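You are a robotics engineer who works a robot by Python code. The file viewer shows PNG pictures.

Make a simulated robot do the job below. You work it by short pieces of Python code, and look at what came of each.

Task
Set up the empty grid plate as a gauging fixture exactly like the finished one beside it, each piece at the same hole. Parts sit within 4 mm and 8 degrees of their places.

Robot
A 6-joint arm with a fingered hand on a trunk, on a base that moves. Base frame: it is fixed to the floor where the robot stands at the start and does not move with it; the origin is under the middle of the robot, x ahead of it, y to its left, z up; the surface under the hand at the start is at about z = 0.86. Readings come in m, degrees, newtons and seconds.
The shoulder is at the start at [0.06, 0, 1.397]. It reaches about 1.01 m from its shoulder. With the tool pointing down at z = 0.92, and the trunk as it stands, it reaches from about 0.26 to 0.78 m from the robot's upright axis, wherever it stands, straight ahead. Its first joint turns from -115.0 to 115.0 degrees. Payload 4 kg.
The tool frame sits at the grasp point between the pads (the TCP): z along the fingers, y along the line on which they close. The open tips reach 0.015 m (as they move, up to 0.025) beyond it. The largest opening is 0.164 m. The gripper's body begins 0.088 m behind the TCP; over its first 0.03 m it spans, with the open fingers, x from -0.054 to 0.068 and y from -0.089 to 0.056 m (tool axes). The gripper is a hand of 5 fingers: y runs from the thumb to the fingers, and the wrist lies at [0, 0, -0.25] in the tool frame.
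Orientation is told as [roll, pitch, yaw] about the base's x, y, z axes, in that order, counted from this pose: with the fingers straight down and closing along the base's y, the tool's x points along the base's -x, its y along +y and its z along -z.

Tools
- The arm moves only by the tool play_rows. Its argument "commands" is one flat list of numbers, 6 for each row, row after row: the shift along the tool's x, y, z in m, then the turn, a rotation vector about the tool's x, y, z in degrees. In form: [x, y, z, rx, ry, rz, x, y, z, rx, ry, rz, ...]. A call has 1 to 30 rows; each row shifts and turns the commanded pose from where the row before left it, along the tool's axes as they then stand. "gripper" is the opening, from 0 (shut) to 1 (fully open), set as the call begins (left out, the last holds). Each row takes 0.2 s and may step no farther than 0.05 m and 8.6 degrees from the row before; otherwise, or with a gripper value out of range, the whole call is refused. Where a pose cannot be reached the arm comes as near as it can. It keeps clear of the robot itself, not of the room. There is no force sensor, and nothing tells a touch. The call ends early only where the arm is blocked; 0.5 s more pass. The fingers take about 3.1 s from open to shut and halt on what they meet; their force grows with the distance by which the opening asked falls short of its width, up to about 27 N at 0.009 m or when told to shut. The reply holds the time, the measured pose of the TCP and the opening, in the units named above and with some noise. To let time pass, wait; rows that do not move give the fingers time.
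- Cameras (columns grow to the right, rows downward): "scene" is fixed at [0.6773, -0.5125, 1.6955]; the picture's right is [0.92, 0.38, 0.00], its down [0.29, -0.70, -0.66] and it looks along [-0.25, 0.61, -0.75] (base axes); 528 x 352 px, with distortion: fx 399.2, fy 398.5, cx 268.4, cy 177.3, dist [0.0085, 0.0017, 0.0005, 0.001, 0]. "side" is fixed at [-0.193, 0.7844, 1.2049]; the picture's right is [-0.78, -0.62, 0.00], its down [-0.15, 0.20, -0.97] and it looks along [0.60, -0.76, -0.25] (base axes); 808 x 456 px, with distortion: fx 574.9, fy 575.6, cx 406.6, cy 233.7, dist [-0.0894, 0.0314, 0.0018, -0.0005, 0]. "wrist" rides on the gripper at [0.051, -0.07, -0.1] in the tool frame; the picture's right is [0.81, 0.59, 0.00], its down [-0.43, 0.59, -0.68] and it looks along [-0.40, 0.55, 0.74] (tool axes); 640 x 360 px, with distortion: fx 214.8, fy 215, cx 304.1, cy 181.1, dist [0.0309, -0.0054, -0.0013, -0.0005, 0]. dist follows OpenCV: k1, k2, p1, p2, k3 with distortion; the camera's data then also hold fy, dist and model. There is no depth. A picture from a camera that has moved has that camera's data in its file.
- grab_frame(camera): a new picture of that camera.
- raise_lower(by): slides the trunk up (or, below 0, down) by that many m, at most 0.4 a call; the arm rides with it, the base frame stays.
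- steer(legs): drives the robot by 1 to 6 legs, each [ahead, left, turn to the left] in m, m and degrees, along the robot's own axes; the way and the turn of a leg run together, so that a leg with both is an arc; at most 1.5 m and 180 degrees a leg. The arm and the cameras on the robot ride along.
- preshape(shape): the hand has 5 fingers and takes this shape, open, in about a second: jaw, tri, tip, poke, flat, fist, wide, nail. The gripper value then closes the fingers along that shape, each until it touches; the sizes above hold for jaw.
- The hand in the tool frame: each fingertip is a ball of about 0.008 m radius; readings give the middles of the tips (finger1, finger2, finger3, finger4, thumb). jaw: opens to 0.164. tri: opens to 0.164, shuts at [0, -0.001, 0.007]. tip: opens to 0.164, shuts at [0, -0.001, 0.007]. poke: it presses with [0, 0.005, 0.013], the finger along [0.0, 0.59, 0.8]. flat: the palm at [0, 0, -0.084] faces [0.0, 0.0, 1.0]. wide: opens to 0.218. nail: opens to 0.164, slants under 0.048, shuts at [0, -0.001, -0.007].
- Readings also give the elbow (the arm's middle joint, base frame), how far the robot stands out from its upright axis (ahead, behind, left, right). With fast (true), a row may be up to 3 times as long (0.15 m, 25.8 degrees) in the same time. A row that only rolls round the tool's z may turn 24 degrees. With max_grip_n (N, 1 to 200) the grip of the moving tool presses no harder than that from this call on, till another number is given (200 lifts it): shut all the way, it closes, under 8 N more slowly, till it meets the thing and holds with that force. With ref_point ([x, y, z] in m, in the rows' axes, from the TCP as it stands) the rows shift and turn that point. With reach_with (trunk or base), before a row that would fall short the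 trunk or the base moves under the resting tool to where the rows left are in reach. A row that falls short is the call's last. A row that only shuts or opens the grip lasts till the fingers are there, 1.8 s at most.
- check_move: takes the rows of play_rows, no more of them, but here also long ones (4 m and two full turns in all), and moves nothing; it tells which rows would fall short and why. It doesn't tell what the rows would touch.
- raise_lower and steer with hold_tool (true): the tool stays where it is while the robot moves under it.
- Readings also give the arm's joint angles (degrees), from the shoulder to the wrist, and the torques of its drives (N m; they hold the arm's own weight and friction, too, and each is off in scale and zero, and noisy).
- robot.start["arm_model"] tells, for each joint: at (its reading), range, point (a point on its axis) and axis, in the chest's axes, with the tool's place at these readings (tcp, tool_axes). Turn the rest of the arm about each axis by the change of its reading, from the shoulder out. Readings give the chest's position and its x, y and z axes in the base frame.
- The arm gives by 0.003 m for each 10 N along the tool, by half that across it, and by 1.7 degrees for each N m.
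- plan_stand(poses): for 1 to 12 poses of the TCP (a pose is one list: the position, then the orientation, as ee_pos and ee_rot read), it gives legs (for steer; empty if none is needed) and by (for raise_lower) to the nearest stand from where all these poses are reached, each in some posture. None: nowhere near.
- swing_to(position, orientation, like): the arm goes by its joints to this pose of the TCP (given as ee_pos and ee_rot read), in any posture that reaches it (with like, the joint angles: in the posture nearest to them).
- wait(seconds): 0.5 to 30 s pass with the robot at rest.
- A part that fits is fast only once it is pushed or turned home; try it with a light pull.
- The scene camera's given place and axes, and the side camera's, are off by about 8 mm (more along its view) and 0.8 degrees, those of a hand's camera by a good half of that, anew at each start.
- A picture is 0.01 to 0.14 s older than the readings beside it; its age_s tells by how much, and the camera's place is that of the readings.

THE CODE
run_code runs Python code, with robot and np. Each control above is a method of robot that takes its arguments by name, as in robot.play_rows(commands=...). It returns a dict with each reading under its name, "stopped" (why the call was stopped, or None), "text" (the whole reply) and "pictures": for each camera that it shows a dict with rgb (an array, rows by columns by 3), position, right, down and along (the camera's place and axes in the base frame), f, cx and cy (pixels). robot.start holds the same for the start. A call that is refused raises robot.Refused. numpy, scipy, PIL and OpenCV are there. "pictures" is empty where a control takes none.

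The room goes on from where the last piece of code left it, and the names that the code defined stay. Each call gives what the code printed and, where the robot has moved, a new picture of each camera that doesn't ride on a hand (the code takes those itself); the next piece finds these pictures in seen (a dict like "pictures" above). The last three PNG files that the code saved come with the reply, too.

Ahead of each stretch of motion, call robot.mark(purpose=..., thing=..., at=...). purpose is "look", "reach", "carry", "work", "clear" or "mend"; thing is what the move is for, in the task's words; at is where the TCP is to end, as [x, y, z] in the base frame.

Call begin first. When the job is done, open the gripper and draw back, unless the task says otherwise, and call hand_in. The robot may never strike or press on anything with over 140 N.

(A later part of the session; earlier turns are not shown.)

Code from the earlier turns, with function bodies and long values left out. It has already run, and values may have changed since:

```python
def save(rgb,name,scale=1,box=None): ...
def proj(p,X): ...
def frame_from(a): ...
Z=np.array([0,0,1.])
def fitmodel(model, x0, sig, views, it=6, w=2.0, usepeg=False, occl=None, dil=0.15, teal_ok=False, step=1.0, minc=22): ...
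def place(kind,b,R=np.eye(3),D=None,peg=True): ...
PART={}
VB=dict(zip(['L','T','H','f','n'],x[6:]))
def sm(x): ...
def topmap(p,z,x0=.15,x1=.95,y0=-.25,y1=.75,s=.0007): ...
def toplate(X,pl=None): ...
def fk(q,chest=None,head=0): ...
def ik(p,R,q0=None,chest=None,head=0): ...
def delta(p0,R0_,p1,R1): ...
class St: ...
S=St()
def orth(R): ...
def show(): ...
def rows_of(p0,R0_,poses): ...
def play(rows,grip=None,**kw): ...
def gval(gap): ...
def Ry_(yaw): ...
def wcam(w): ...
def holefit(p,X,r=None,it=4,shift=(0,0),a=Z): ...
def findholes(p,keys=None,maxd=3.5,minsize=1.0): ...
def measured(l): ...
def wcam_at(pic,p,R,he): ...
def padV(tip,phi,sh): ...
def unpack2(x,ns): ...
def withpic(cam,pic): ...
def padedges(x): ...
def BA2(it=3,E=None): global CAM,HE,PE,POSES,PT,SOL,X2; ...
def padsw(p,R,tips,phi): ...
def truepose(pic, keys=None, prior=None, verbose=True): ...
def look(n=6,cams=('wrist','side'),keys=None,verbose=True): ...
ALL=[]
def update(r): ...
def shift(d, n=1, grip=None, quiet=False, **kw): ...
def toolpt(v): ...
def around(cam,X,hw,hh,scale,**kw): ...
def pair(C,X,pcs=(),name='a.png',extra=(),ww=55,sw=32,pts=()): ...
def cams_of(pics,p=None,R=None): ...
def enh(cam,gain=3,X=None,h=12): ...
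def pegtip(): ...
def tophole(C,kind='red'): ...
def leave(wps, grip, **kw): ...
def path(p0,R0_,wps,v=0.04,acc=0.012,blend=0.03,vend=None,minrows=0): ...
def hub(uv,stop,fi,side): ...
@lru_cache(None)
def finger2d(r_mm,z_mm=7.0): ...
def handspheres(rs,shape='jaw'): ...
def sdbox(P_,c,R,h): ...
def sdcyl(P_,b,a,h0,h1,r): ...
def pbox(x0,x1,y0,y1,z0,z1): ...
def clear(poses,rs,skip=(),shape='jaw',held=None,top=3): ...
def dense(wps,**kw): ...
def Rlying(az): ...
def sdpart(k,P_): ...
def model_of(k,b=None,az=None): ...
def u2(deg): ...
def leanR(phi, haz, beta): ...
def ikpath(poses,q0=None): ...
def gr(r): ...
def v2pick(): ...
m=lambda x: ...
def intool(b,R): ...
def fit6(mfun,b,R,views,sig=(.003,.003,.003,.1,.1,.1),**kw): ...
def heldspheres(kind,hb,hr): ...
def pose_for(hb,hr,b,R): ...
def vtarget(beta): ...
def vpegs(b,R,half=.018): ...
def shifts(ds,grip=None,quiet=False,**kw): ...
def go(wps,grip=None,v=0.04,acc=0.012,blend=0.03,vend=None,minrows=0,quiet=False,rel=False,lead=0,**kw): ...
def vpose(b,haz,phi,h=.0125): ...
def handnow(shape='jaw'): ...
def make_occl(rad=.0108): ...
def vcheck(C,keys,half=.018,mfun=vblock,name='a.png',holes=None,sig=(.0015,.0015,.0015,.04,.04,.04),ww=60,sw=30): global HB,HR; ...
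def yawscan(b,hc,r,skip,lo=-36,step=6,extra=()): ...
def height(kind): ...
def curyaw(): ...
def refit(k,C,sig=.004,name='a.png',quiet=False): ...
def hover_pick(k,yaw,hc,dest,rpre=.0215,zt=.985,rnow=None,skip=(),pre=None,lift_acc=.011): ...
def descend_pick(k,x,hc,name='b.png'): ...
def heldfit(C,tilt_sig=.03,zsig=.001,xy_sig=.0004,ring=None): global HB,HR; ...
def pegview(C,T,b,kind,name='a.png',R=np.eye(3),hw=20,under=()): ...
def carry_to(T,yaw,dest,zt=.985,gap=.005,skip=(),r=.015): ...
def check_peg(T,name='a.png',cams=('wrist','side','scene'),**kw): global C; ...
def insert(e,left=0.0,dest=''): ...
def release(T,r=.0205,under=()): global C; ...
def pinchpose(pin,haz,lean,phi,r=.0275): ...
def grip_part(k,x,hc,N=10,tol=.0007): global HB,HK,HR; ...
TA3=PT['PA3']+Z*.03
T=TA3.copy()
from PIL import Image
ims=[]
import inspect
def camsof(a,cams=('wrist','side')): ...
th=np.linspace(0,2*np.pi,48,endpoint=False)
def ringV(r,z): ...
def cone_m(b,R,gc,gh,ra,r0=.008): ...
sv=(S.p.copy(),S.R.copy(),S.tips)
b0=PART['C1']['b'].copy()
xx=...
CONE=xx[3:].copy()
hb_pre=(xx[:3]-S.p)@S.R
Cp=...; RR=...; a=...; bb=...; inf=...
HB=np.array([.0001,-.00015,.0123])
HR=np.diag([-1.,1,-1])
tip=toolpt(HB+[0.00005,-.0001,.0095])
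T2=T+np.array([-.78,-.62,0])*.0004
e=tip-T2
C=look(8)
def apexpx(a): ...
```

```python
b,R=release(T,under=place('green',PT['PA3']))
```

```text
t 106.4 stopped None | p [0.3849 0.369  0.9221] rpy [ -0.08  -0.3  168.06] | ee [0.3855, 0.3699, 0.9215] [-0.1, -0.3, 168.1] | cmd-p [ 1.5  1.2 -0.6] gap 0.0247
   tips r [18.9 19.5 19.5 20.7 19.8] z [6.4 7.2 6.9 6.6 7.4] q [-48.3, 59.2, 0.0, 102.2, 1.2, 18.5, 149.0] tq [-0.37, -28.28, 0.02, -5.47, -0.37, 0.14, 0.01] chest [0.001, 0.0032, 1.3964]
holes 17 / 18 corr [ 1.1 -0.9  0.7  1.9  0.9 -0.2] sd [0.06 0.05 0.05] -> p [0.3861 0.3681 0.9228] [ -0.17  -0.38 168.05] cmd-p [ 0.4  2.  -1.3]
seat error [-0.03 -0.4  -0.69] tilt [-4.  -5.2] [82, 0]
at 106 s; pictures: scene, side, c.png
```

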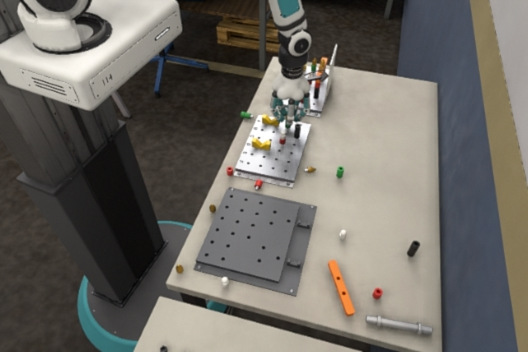

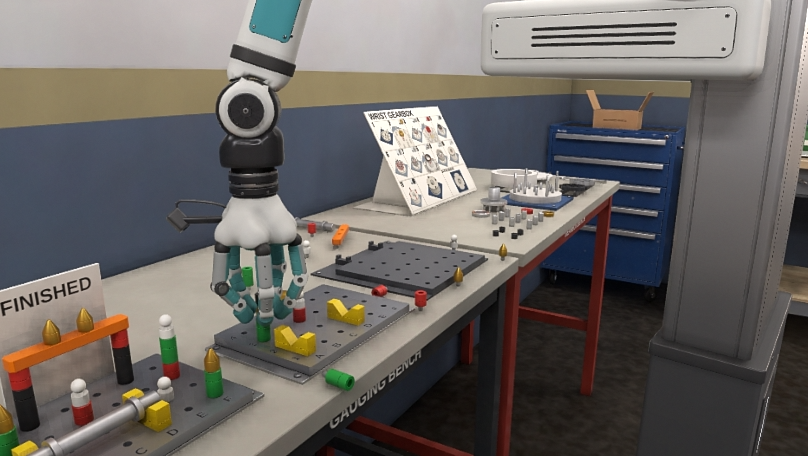

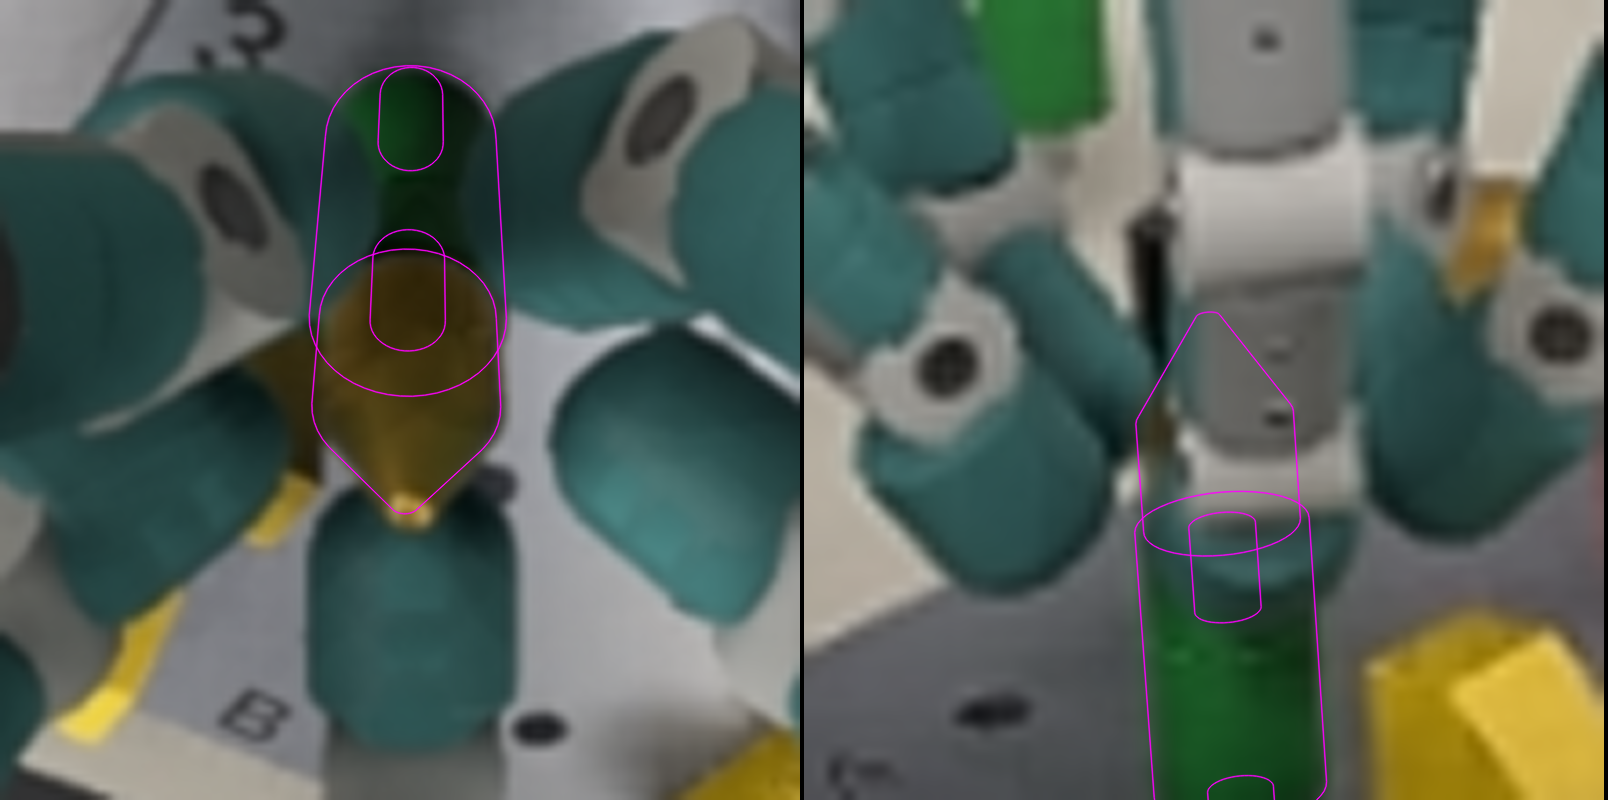

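```python
for left in (.002,.0035,.005):
  for r in (.012,.0165,.018):
    o=yawscan(PT['PE2']+Z*left,.0168,r,['W2','plate'],lo=-216,step=2)[:14]
    print(left,r,[(a,b) for a,b,c in o])
Hs,Hr,Hn=handspheres(.018)
for h,r_,n in zip(Hs,Hr,Hn):
    if n.startswith('f1') : print(n,round(np.hypot(h[0],h[1])*1000,1),round(h[2]*1000,1),round(r_*1000,1))
print(VB)
```

```text
0.002 0.012 [(-216, -0.8), (-214, -0.5), (-212, -0.2), (-210, 0.2), (-208, 0.5), (-206, 1.0), (-204, 0.8), (-202, 0.2), (-200, -0.4), (-198, -0.8), (-196, -1.2), (-194, -1.5), (-192, -1.7), (-190, -1.8)]
0.002 0.0165 [(-216, -3.8), (-214, -3.4), (-212, -3.0), (-210, -2.6), (-208, -2.3), (-206, -2.0), (-204, -1.6), (-202, -2.3), (-200, -3.0), (-198, -3.7), (-196, -4.3), (-194, -4.8), (-192, -5.1), (-190, -5.3)]
0.002 0.018 [(-216, -5.0), (-214, -4.6), (-212, -4.2), (-210, -3.7), (-208, -3.2), (-206, -2.7), (-204, -2.4), (-202, -2.8), (-200, -3.6), (-198, -4.4), (-196, -5.2), (-194, -5.8), (-192, -6.3), (-190, -6.5)]
0.0035 0.012 [(-216, 0.4), (-214, 0.6), (-212, 0.9), (-210, 1.2), (-208, 1.6), (-206, 1.9), (-204, 1.6), (-202, 1.2), (-200, 0.7), (-198, 0.3), (-196, 0.0), (-194, -0.2), (-192, -0.4), (-190, -0.6)]
0.0035 0.0165 [(-216, -3.1), (-214, -2.7), (-212, -2.3), (-210, -1.9), (-208, -1.4), (-206, -1.0), (-204, -0.9), (-202, -1.6), (-200, -2.3), (-198, -2.9), (-196, -3.5), (-194, -3.9), (-192, -4.2), (-190, -4.4)]
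0.0035 0.018 [(-216, -4.1), (-214, -3.8), (-212, -3.4), (-210, -3.0), (-208, -2.5), (-206, -2.1), (-204, -1.5), (-202, -2.1), (-200, -2.9), (-198, -3.6), (-196, -4.2), (-194, -4.7), (-192, -5.1), (-190, -5.3)]
0.005 0.012 [(-216, 1.4), (-214, 1.7), (-212, 2.0), (-210, 2.4), (-208, 2.7), (-206, 2.7), (-204, 2.2), (-202, 1.8), (-200, 1.4), (-198, 1.1), (-196, 0.9), (-194, 0.6), (-192, 0.4), (-190, 0.2)]
0.005 0.0165 [(-216, -2.1), (-214, -1.8), (-212, -1.4), (-210, -1.0), (-208, -0.6), (-206, -0.2), (-204, -0.2), (-202, -0.8), (-200, -1.4), (-198, -2.0), (-196, -2.4), (-194, -2.8), (-192, -3.0), (-190, -3.2)]
0.005 0.018 [(-216, -3.0), (-214, -2.7), (-212, -2.4), (-210, -2.0), (-208, -1.6), (-206, -1.2), (-204, -0.7), (-202, -1.3), (-200, -1.9), (-198, -2.6), (-196, -3.1), (-194, -3.5), (-192, -3.8), (-190, -3.9)]
f1.0 48.0 -90.0 9.8
f1.0 48.2 -81.3 9.8
f1.0 48.5 -72.7 9.8
f1.0 48.7 -64.0 9.8
f1.0 49.0 -55.3 9.8
f1.0 49.2 -46.7 9.8
f1.0 49.5 -38.0 9.8
f1.1 49.5 -38.0 9.8
f1.1 46.4 -32.0 9.8
f1.1 43.4 -26.0 9.8
f1.1 40.3 -19.9 9.8
f1.1 37.3 -13.9 9.8
f1.1 34.2 -7.9 9.8
f1.2 35.4 -7.9 9.5
f1.2 31.4 -4.2 9.5
f1.2 27.3 -0.4 9.5
f1.2 23.3 3.3 9.5
f1.2 19.2 7.0 9.5
{'L': 0.027, 'T': np.float64(0.008031507536960986), 'H': 0.024, 'f': 0.016, 'n': np.float64(0.008038133183081981)}
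at 106 s; pictures: none, as the robot has not moved
```

```python
x,inf=hover_pick('W2',-190,.0168,'E2',rpre=.0205,zt=.985,rnow=.0205,skip=['C1'])
bb,RR,inf2=fit6(lambda b,R:place('gold',b,R),TA3,np.eye(3),[C['side']],sig=(.001,.001,.002,.05,.05,.001),w=1.8,it=5,step=.7,minc=14)
print('C1',(bb-TA3)*1000,np.degrees(RR[:2,2]))
```

```text
path [(18.1, 'W2', 'f4.2', 69), (22.3, 'K1', 'f2.2', 0), (28.3, 'G1', 'f4.2', 0)] grasp [(36.1, 'BAR', 'f2.2', 0), (42.5, 'cradle1', 'f4.2', 0), (49.1, 'traybase', 'f3.2', 0)]
t 110.5 stopped None | p [0.6497 0.0559 0.9244] rpy [ -0.18  -0.22 169.66] | ee [0.6509, 0.0558, 0.9237] [-0.2, -0.2, 169.7] | cmd-p [ 1.3  2.7 -0.3] gap 0.0244
   tips r [19.4 19.5 19.5 20.7 19.8] z [6.1 7.2 6.9 6.6 7.4] q [-5.3, 67.6, 0.0, 79.9, 0.5, 32.5, 105.2] tq [-0.22, -32.1, -0.16, -7.85, -0.34, 0.18, 0.08] chest [0.0033, 0.0024, 1.3964]
holes 11 / 11 corr [-0.3 -0.4  0.1  0.4 -0.2  0.2] sd [0.13 0.28 0.24] -> p [0.6494 0.0555 0.9245] [ -0.21  -0.21 169.68] cmd-p [ 1.6  3.1 -0.4]
W2 moved by [-1.38 -0.4   0.27] -0.0 [28, 35, 2] 0.16 sd [0.11 0.16] in tool [-0.4  0.1 53.5]
C1 [0. 0. 0.] [0. 0.]
at 111 s; pictures: scene, side, a.png
```

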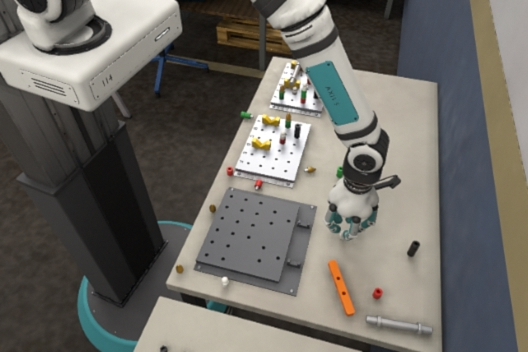

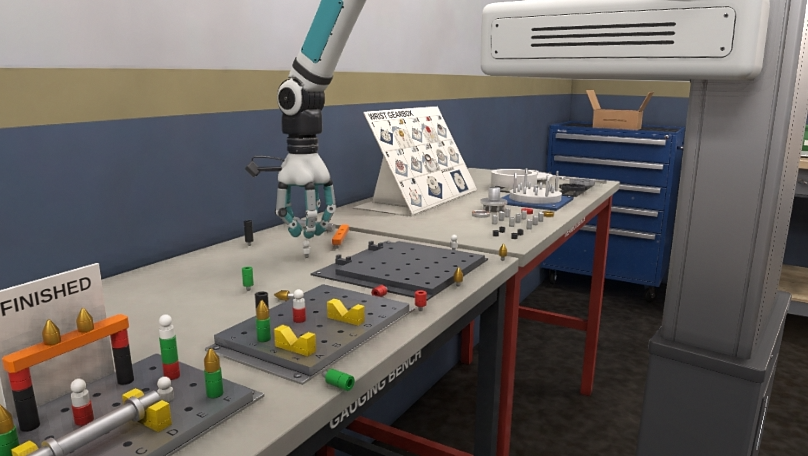

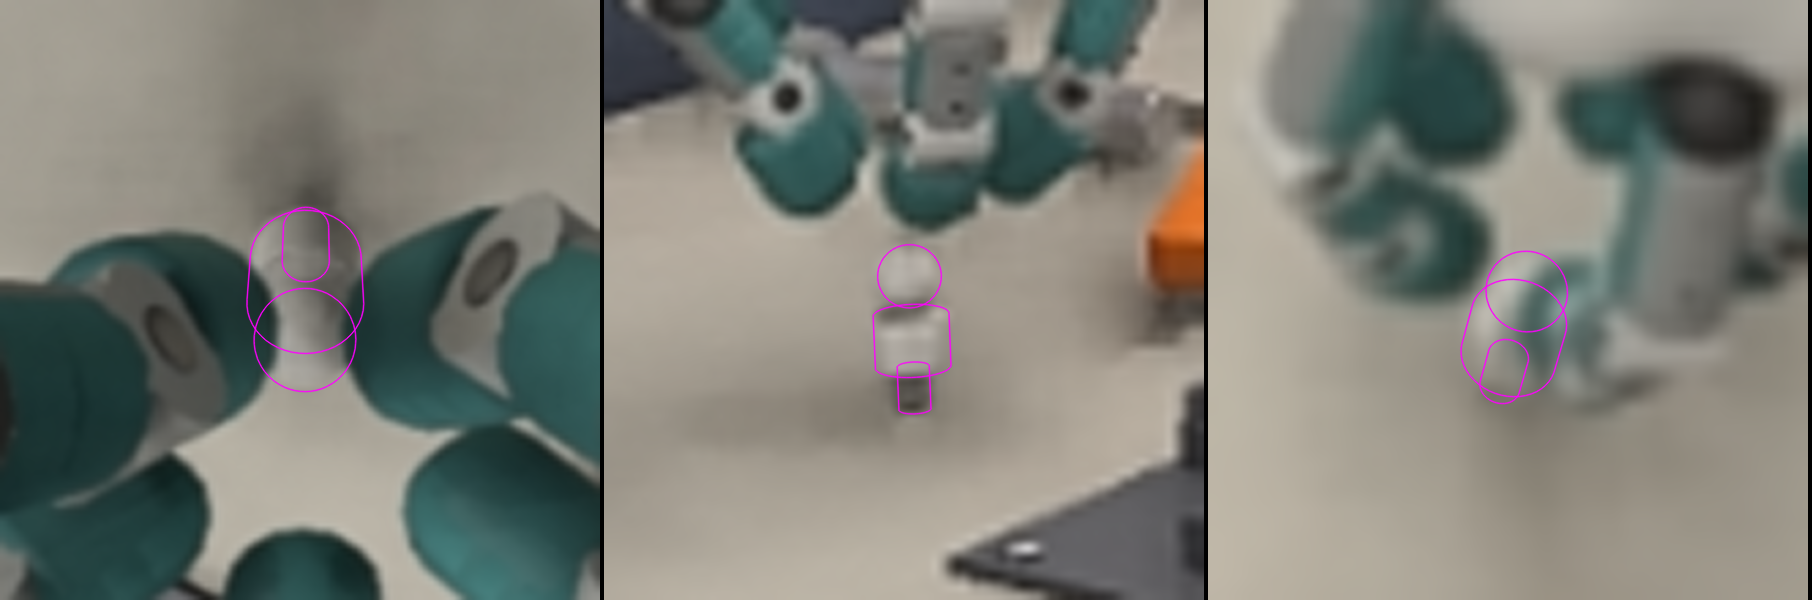

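```python
Ch=camsof(ALL[-1],('wrist','side','scene')); CH_W2=Ch
bb,RR,inf2=fit6(lambda b,R:place('gold',b,R),TA3,np.eye(3),[Ch['side'],Ch['scene']],sig=(.001,.001,.002,.05,.05,.001),w=1.8,it=5,step=.7,minc=14)
print('C1',(bb-TA3)*1000,np.degrees(RR[:2,2]),inf2['n'])
pair({'wrist':Ch['wrist'],'side':Ch['side']},TA3,place('gold',TA3)+place('green',PT['PA3']),'a.png')
save(Ch['wrist']['rgb'],'c.png',2)
x,inf=descend_pick('W2',x,.0168)
```

```text
C1 [ 0.90405166 -1.16951485 -0.0067495 ] [-0.87955344 -0.3241037 ] [66, 31]
t 111.8 stopped None | p [0.649  0.0567 0.893 ] rpy [ -0.18  -0.28 169.63] | ee [0.6493, 0.0569, 0.8931] [-0.2, -0.3, 169.7] | cmd-p [1.3 2.  1.1] gap 0.0244
   tips r [19.4 19.5 19.5 20.7 19.8] z [6.1 7.2 6.9 6.6 7.4] q [-5.3, 71.8, 0.0, 77.0, 0.5, 31.3, 105.2] tq [-0.2, -32.58, -0.19, -7.88, -0.32, 0.14, 0.11] chest [0.0033, 0.0024, 1.3964]
holes 7 / 7 corr [-0.5 -0.4  0.9  0.1  0.4  1.1] sd [0.13 0.35 0.32] -> p [0.6485 0.0563 0.8939] [ -0.18  -0.31 169.7 ] cmd-p [1.7 2.4 0.2]
W2 moved by [ 1.03  0.1  -0.04] -0.0 [54, 6] 0.14 sd [0.19 0.18] in tool [ 1.4  0.4 23.3]
at 112 s; pictures: scene, side, a.png, c.png, b.png
```

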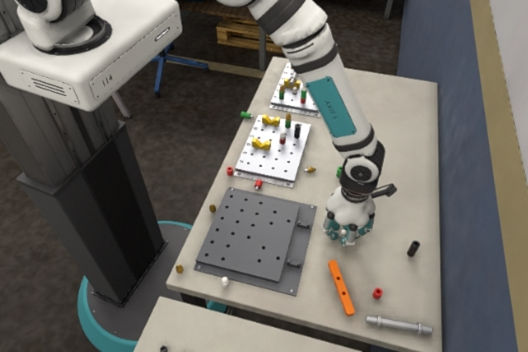

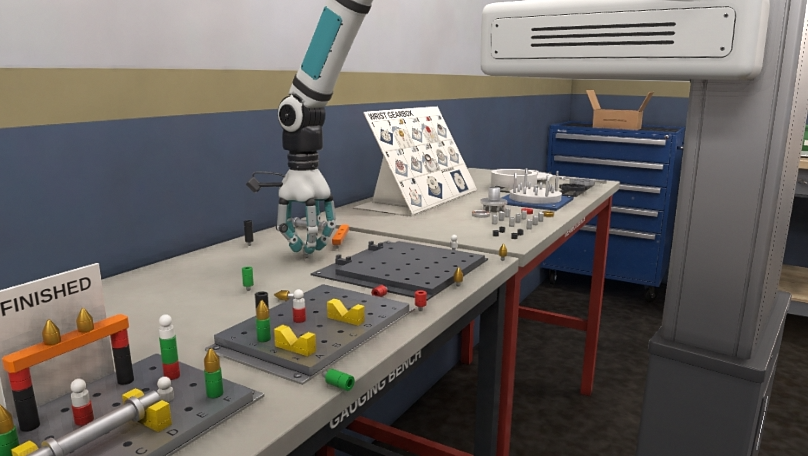

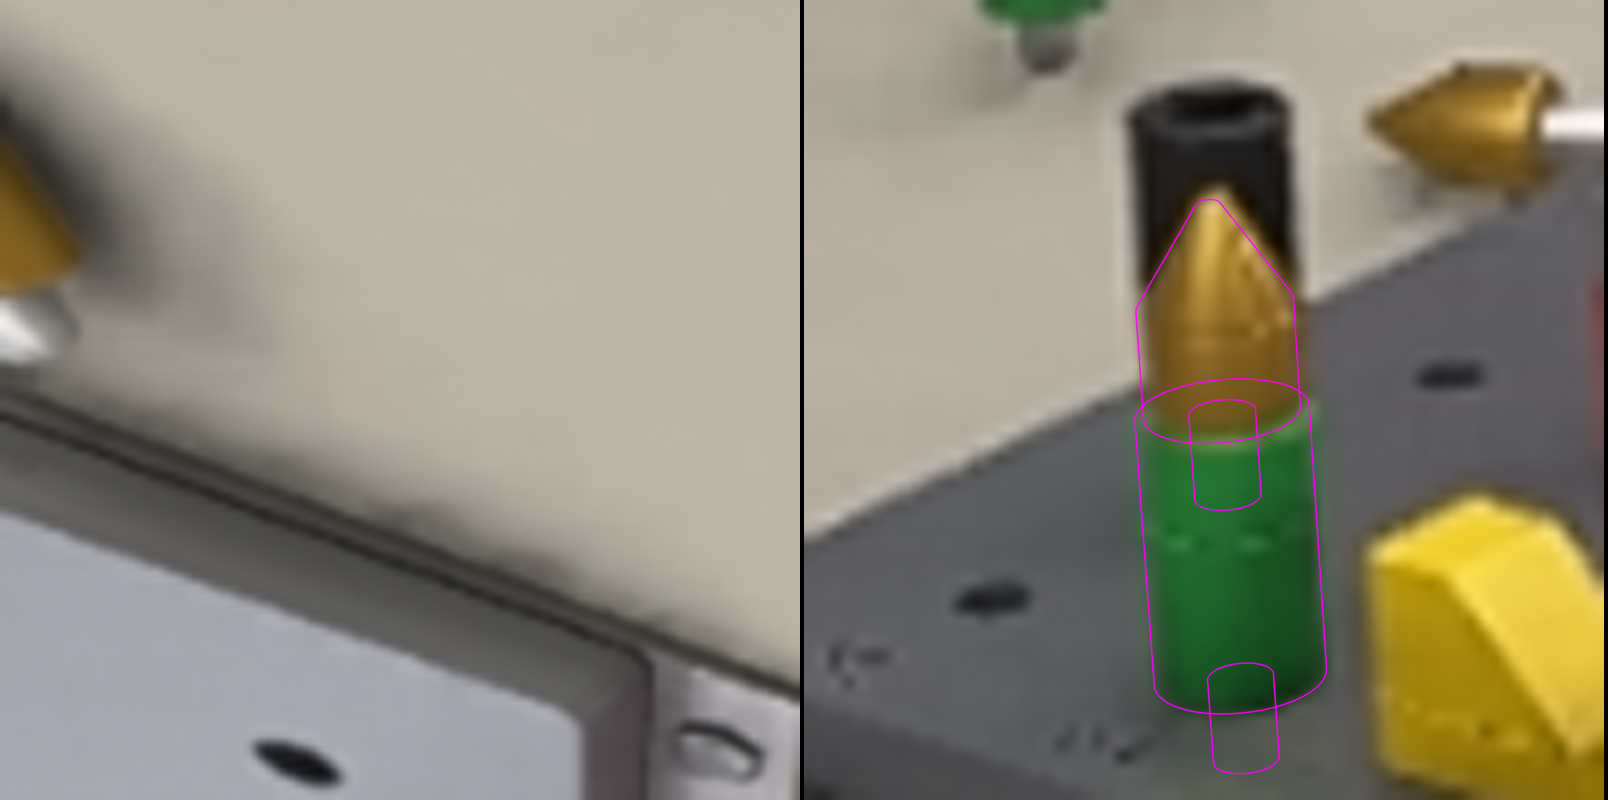

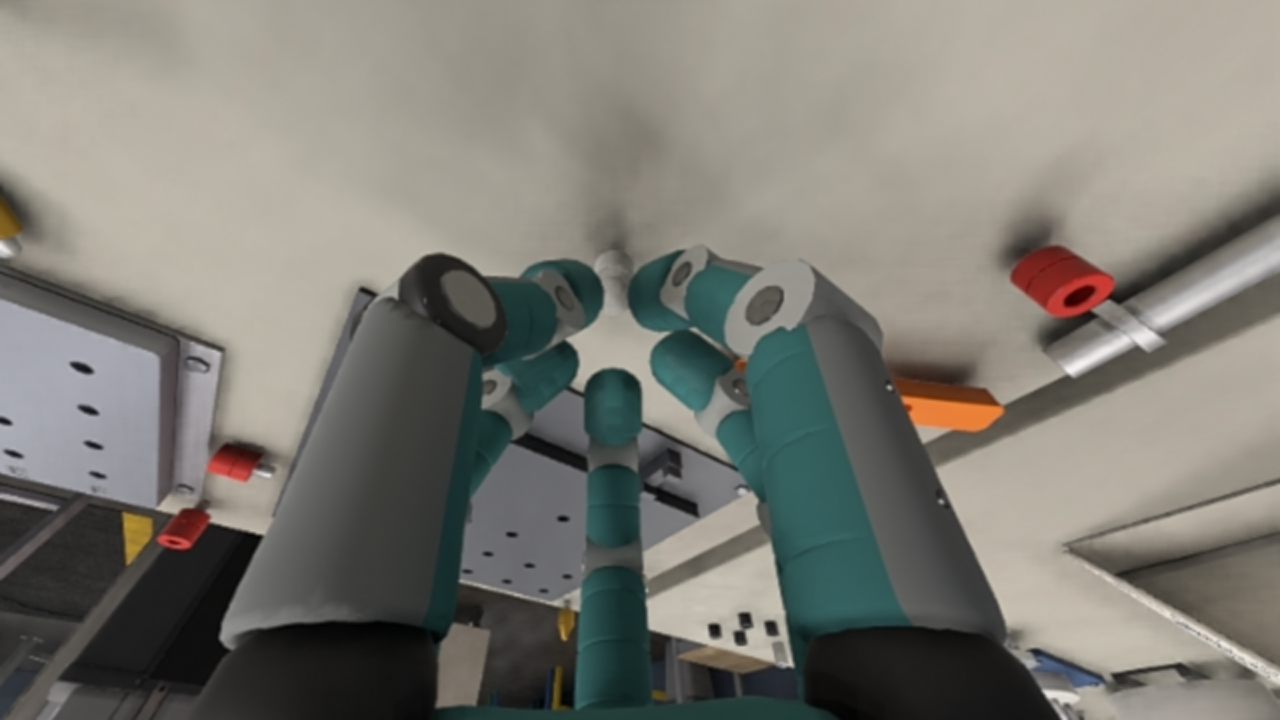

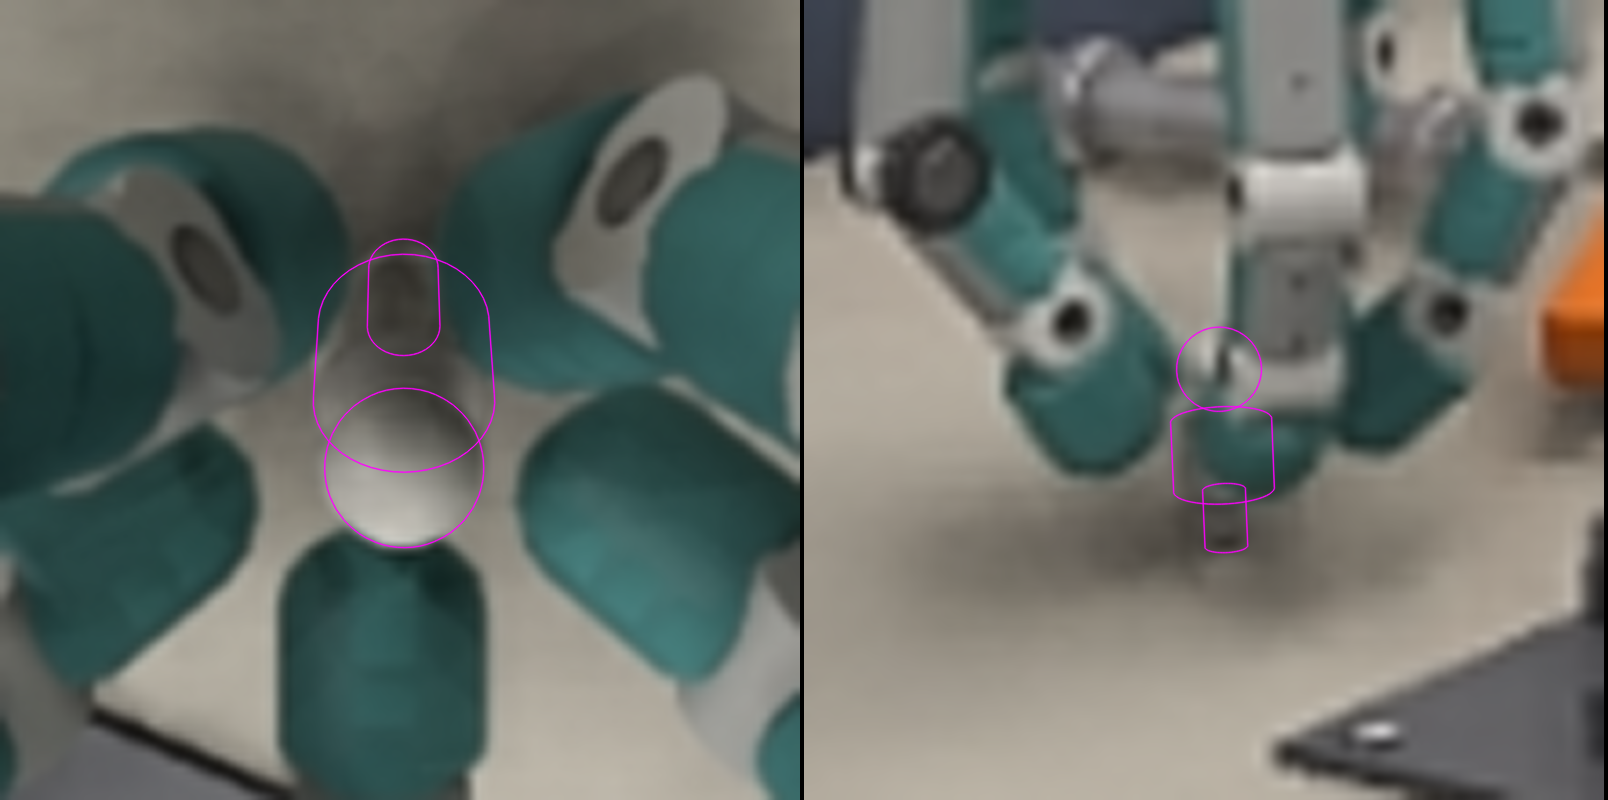

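```python
def grip_part(k,x,hc,N=10,tol=.0007):
    global HB,HR,HK
    d=x[:3]+Z*(hc+.007)-S.p; d[2]=PART[k]['b'][2]+hc+.007-S.p[2]
    nd=np.linalg.norm(d[:2])
    if nd>.0016 or abs(d[2])>.002: shifts([d],quiet=True); play([0.]*6,grip=0.0,max_grip_n=N)
    elif nd>tol: shifts([d*[1,1,0],np.zeros(3),np.zeros(3)],grip=0.0,quiet=True,max_grip_n=N)
    else: play([0.]*6,grip=0.0,max_grip_n=N)
    show()
    HK=k; HB=np.array([0,0,S.p[2]-PART[k]['b'][2]-.0005]); HR=np.diag([-1.,1,-1])
grip_part('W2',x,.0168)
HB=np.array([0,0,.0237])
C=look(6); b,R=heldfit(C); pair(C,b+Z*.012,place('white',b,R),'b.png')
assert np.linalg.norm(HB[:2])<.0015 and S.r['finger_gap']<.014
T=PT['PE2'].copy()
b,R,e=carry_to(T,-205,'E2',zt=.965,r=.012)
```

```text
t 112.8 stopped None | p [0.6496 0.0565 0.8951] rpy [ -0.17  -0.2  169.61] | ee [0.6494, 0.056, 0.8944] [-0.2, -0.2, 169.7] | cmd-p [ 1.9  1.7 -1. ] gap 0.0059
   tips r [13.8 13.8 13.8 12.6 13.4] z [8.9 8.1 8.2 8.2 7.4] q [-5.3, 71.7, 0.0, 76.9, 0.5, 31.4, 105.2] tq [-0.15, -31.17, -0.03, -7.56, -0.32, 0.24, 0.04] chest [0.0031, 0.0024, 1.3964]
holes 8 / 8 corr [-0.1 -1.1  0.   1.6 -0.3 -1.1] sd [0.14 0.38 0.28] -> p [0.6495 0.0554 0.8952] [ -0.27  -0.2  169.55] cmd-p [ 2.   2.8 -1. ]
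held: base in tool [ 0.44 -0.09 24.4 ] tilt [ 0.1 -0.4] [46, 0] 0.07 sd [ 0.3  0.3  0.5 29.5 29.2]
path [(4.9, 'plate', 'held', 63), (8.4, 'V2', 'f5.2', 63), (14.5, 'bench', 'held', 0)]
t 116.5 stopped None | p [0.3674 0.2221 0.9151] rpy [ -0.09  -0.63 155.05] | ee [0.3672, 0.2222, 0.9147] [-0.1, -0.7, 155.1] | cmd-p [2.9 1.9 0.1] gap 0.0059
   tips r [12.  12.2 11.9 12.6 10.3] z [6.5 6.5 6.6 6.4 6.7] q [-35.2, 55.2, 0.0, 120.9, 8.8, 4.0, 141.3] tq [0.01, -24.87, 0.08, -2.84, -0.34, 0.08, 0.02] chest [0.0023, 0.0025, 1.397]
holes 25 / 25 corr [ 1.3 -0.3  0.1  0.8 -0.   0.5] sd [0.04 0.03 0.05] -> p [0.3687 0.2218 0.9152] [ -0.13  -0.65 155.08] cmd-p [1.6 2.2 0. ]
held: base in tool [ 0.27  0.38 23.6 ] tilt [ 0.2 -0.7] [41, 0, 0] 0.07 sd [ 0.2  0.4  0.5 29.9 29.8]
tip-hole [-1.41  0.2   5.15]
at 117 s; pictures: scene, side, b.png, a.png
```

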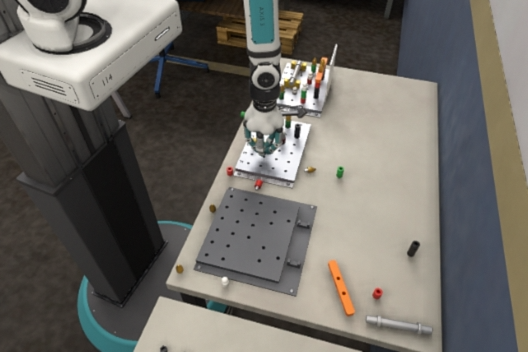

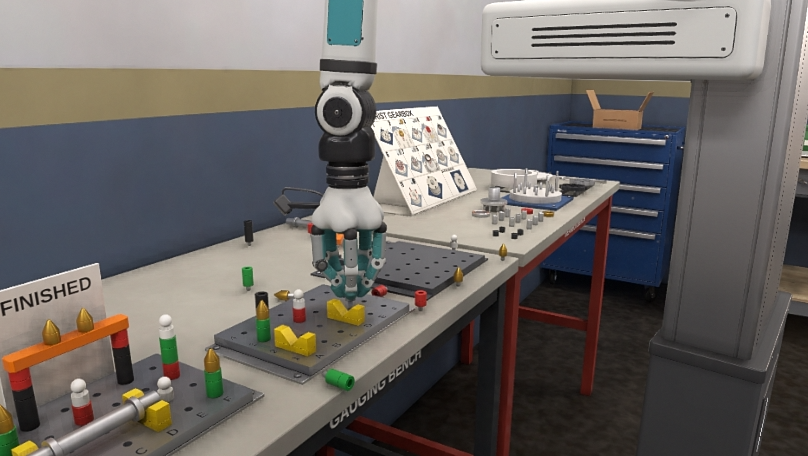

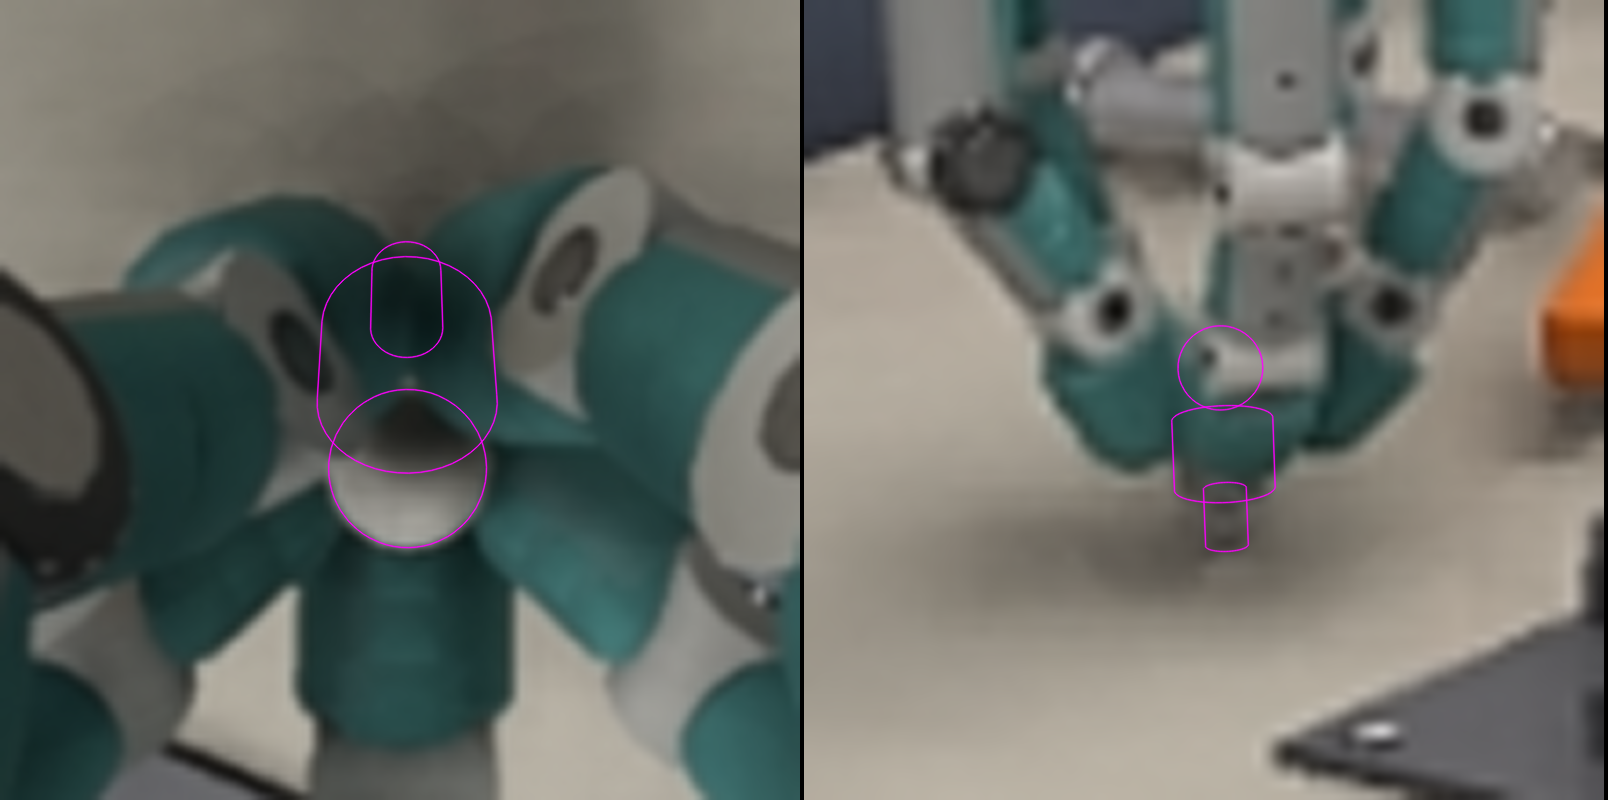

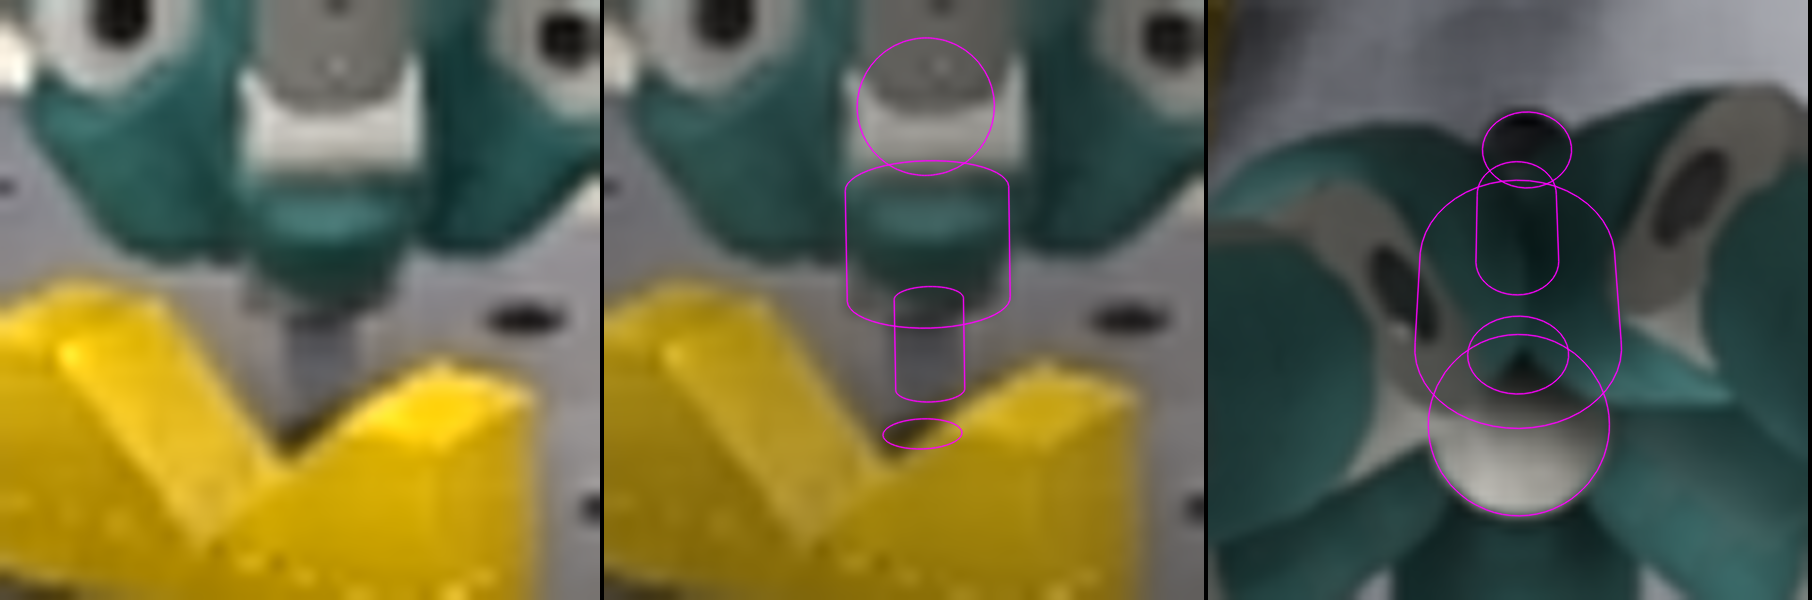

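```python
e2=e+np.array([.0003,.00025,0])
insert(e2,0.004,'E2')
b,R,e=check_peg(T)
```

```text
t 117.5 stopped None | p [0.3687 0.2221 0.9044] rpy [ -0.13  -0.62 155.07] | ee [0.3694, 0.2222, 0.9045] [-0.1, -0.7, 155.1] | cmd-p [2.8 1.4 0.2] gap 0.0059
   tips r [12.  12.2 12.  12.6 10.3] z [6.5 6.5 7.4 6.4 6.7] q [-35.1, 57.0, 0.0, 119.7, 10.0, 3.4, 140.1] tq [-0.7, -25.39, 0.05, -2.33, -0.39, -0.1, 0.12] chest [0.0024, 0.0024, 1.397]
holes 25 / 25 corr [ 1.3 -0.3  0.7  0.5 -0.1 -0.5] sd [0.03 0.03 0.04] -> p [0.37   0.2218 0.9051] [ -0.16  -0.62 155.04] cmd-p [ 1.4  1.8 -0.5]
held: base in tool [ 0.42  0.04 23.24] tilt [ 0.2 -1. ] [42, 0, 2] 0.09 sd [ 0.2  0.3  0.4 30.  29.3]
tip-hole [ 0.22  0.43 -4.61]
at 118 s; pictures: scene, side, a.png
```

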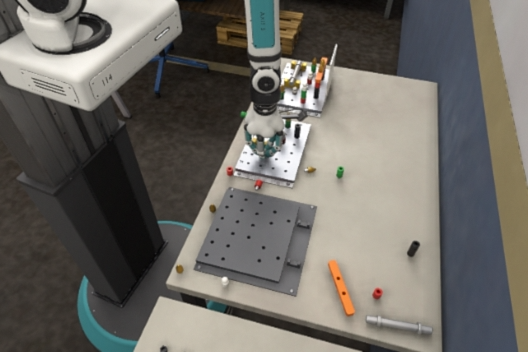

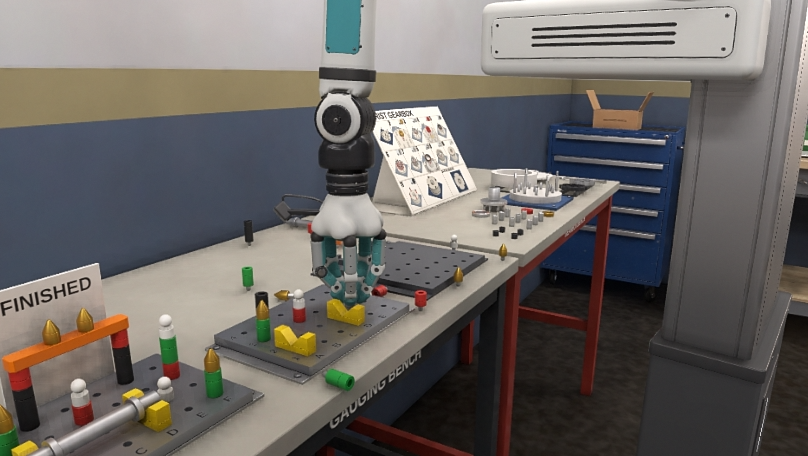

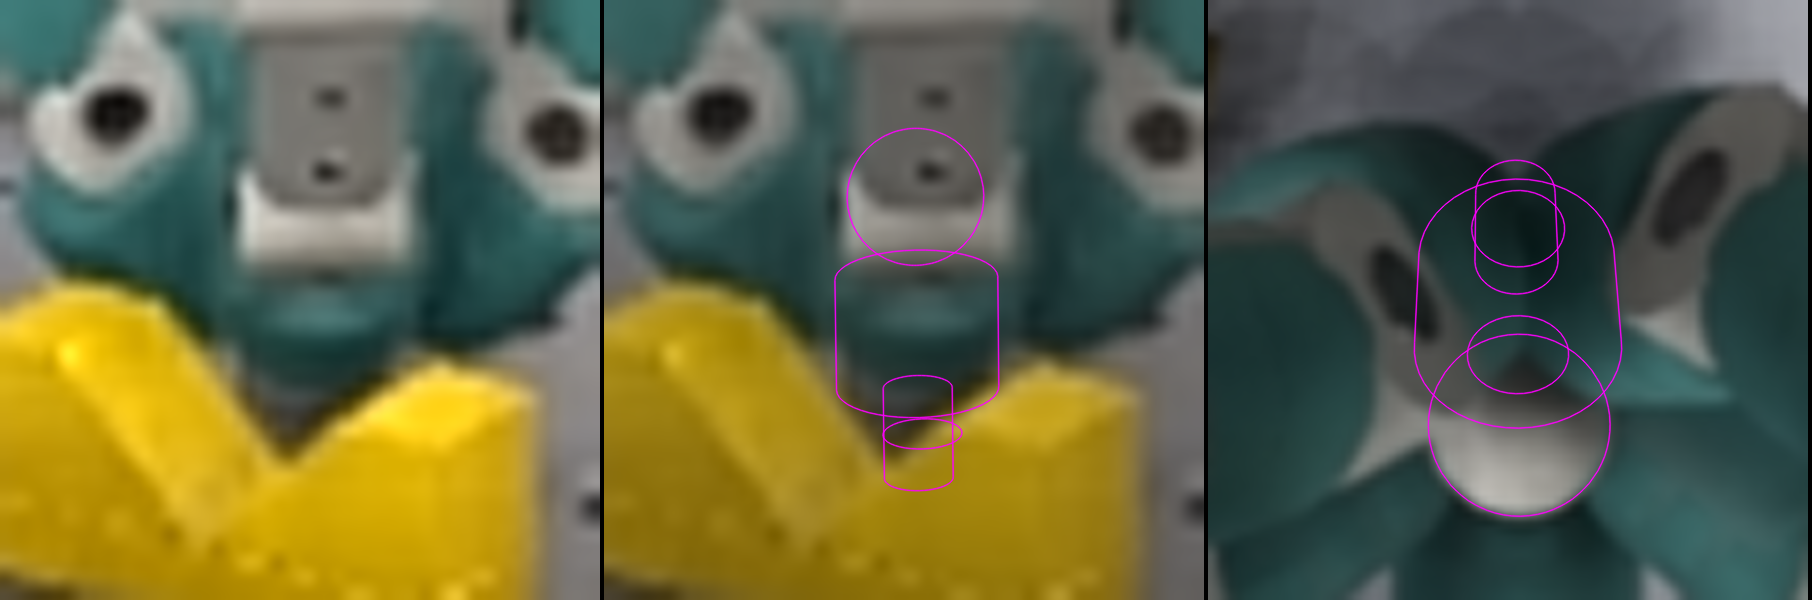

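```python
b,R=release(T,r=.018)
```

```text
t 118.9 stopped None | p [0.3687 0.2223 0.9046] rpy [ -0.15  -0.61 155.07] | ee [0.3694, 0.2224, 0.9047] [-0.1, -0.7, 155.1] | cmd-p [ 2.8  1.2 -0. ] gap 0.0205
   tips r [17.2 18.3 18.7 19.  17.8] z [6.2 7.1 6.2 7.3 6.8] q [-35.1, 56.9, 0.0, 119.7, 10.2, 3.4, 139.9] tq [0.07, -24.66, 0.19, -2.51, -0.33, 0.12, 0.02] chest [0.0023, 0.0025, 1.397]
holes 23 / 23 corr [ 1.3 -0.3  0.7  0.5 -0.4 -0.5] sd [0.03 0.03 0.04] -> p [0.37   0.222  0.9053] [ -0.18  -0.6  155.04] cmd-p [ 1.5  1.5 -0.7]
seat error [ 0.26 -0.01 -0.38] tilt [-0.3  0.3] [47, 0]
at 119 s; pictures: scene, side, c.png
```

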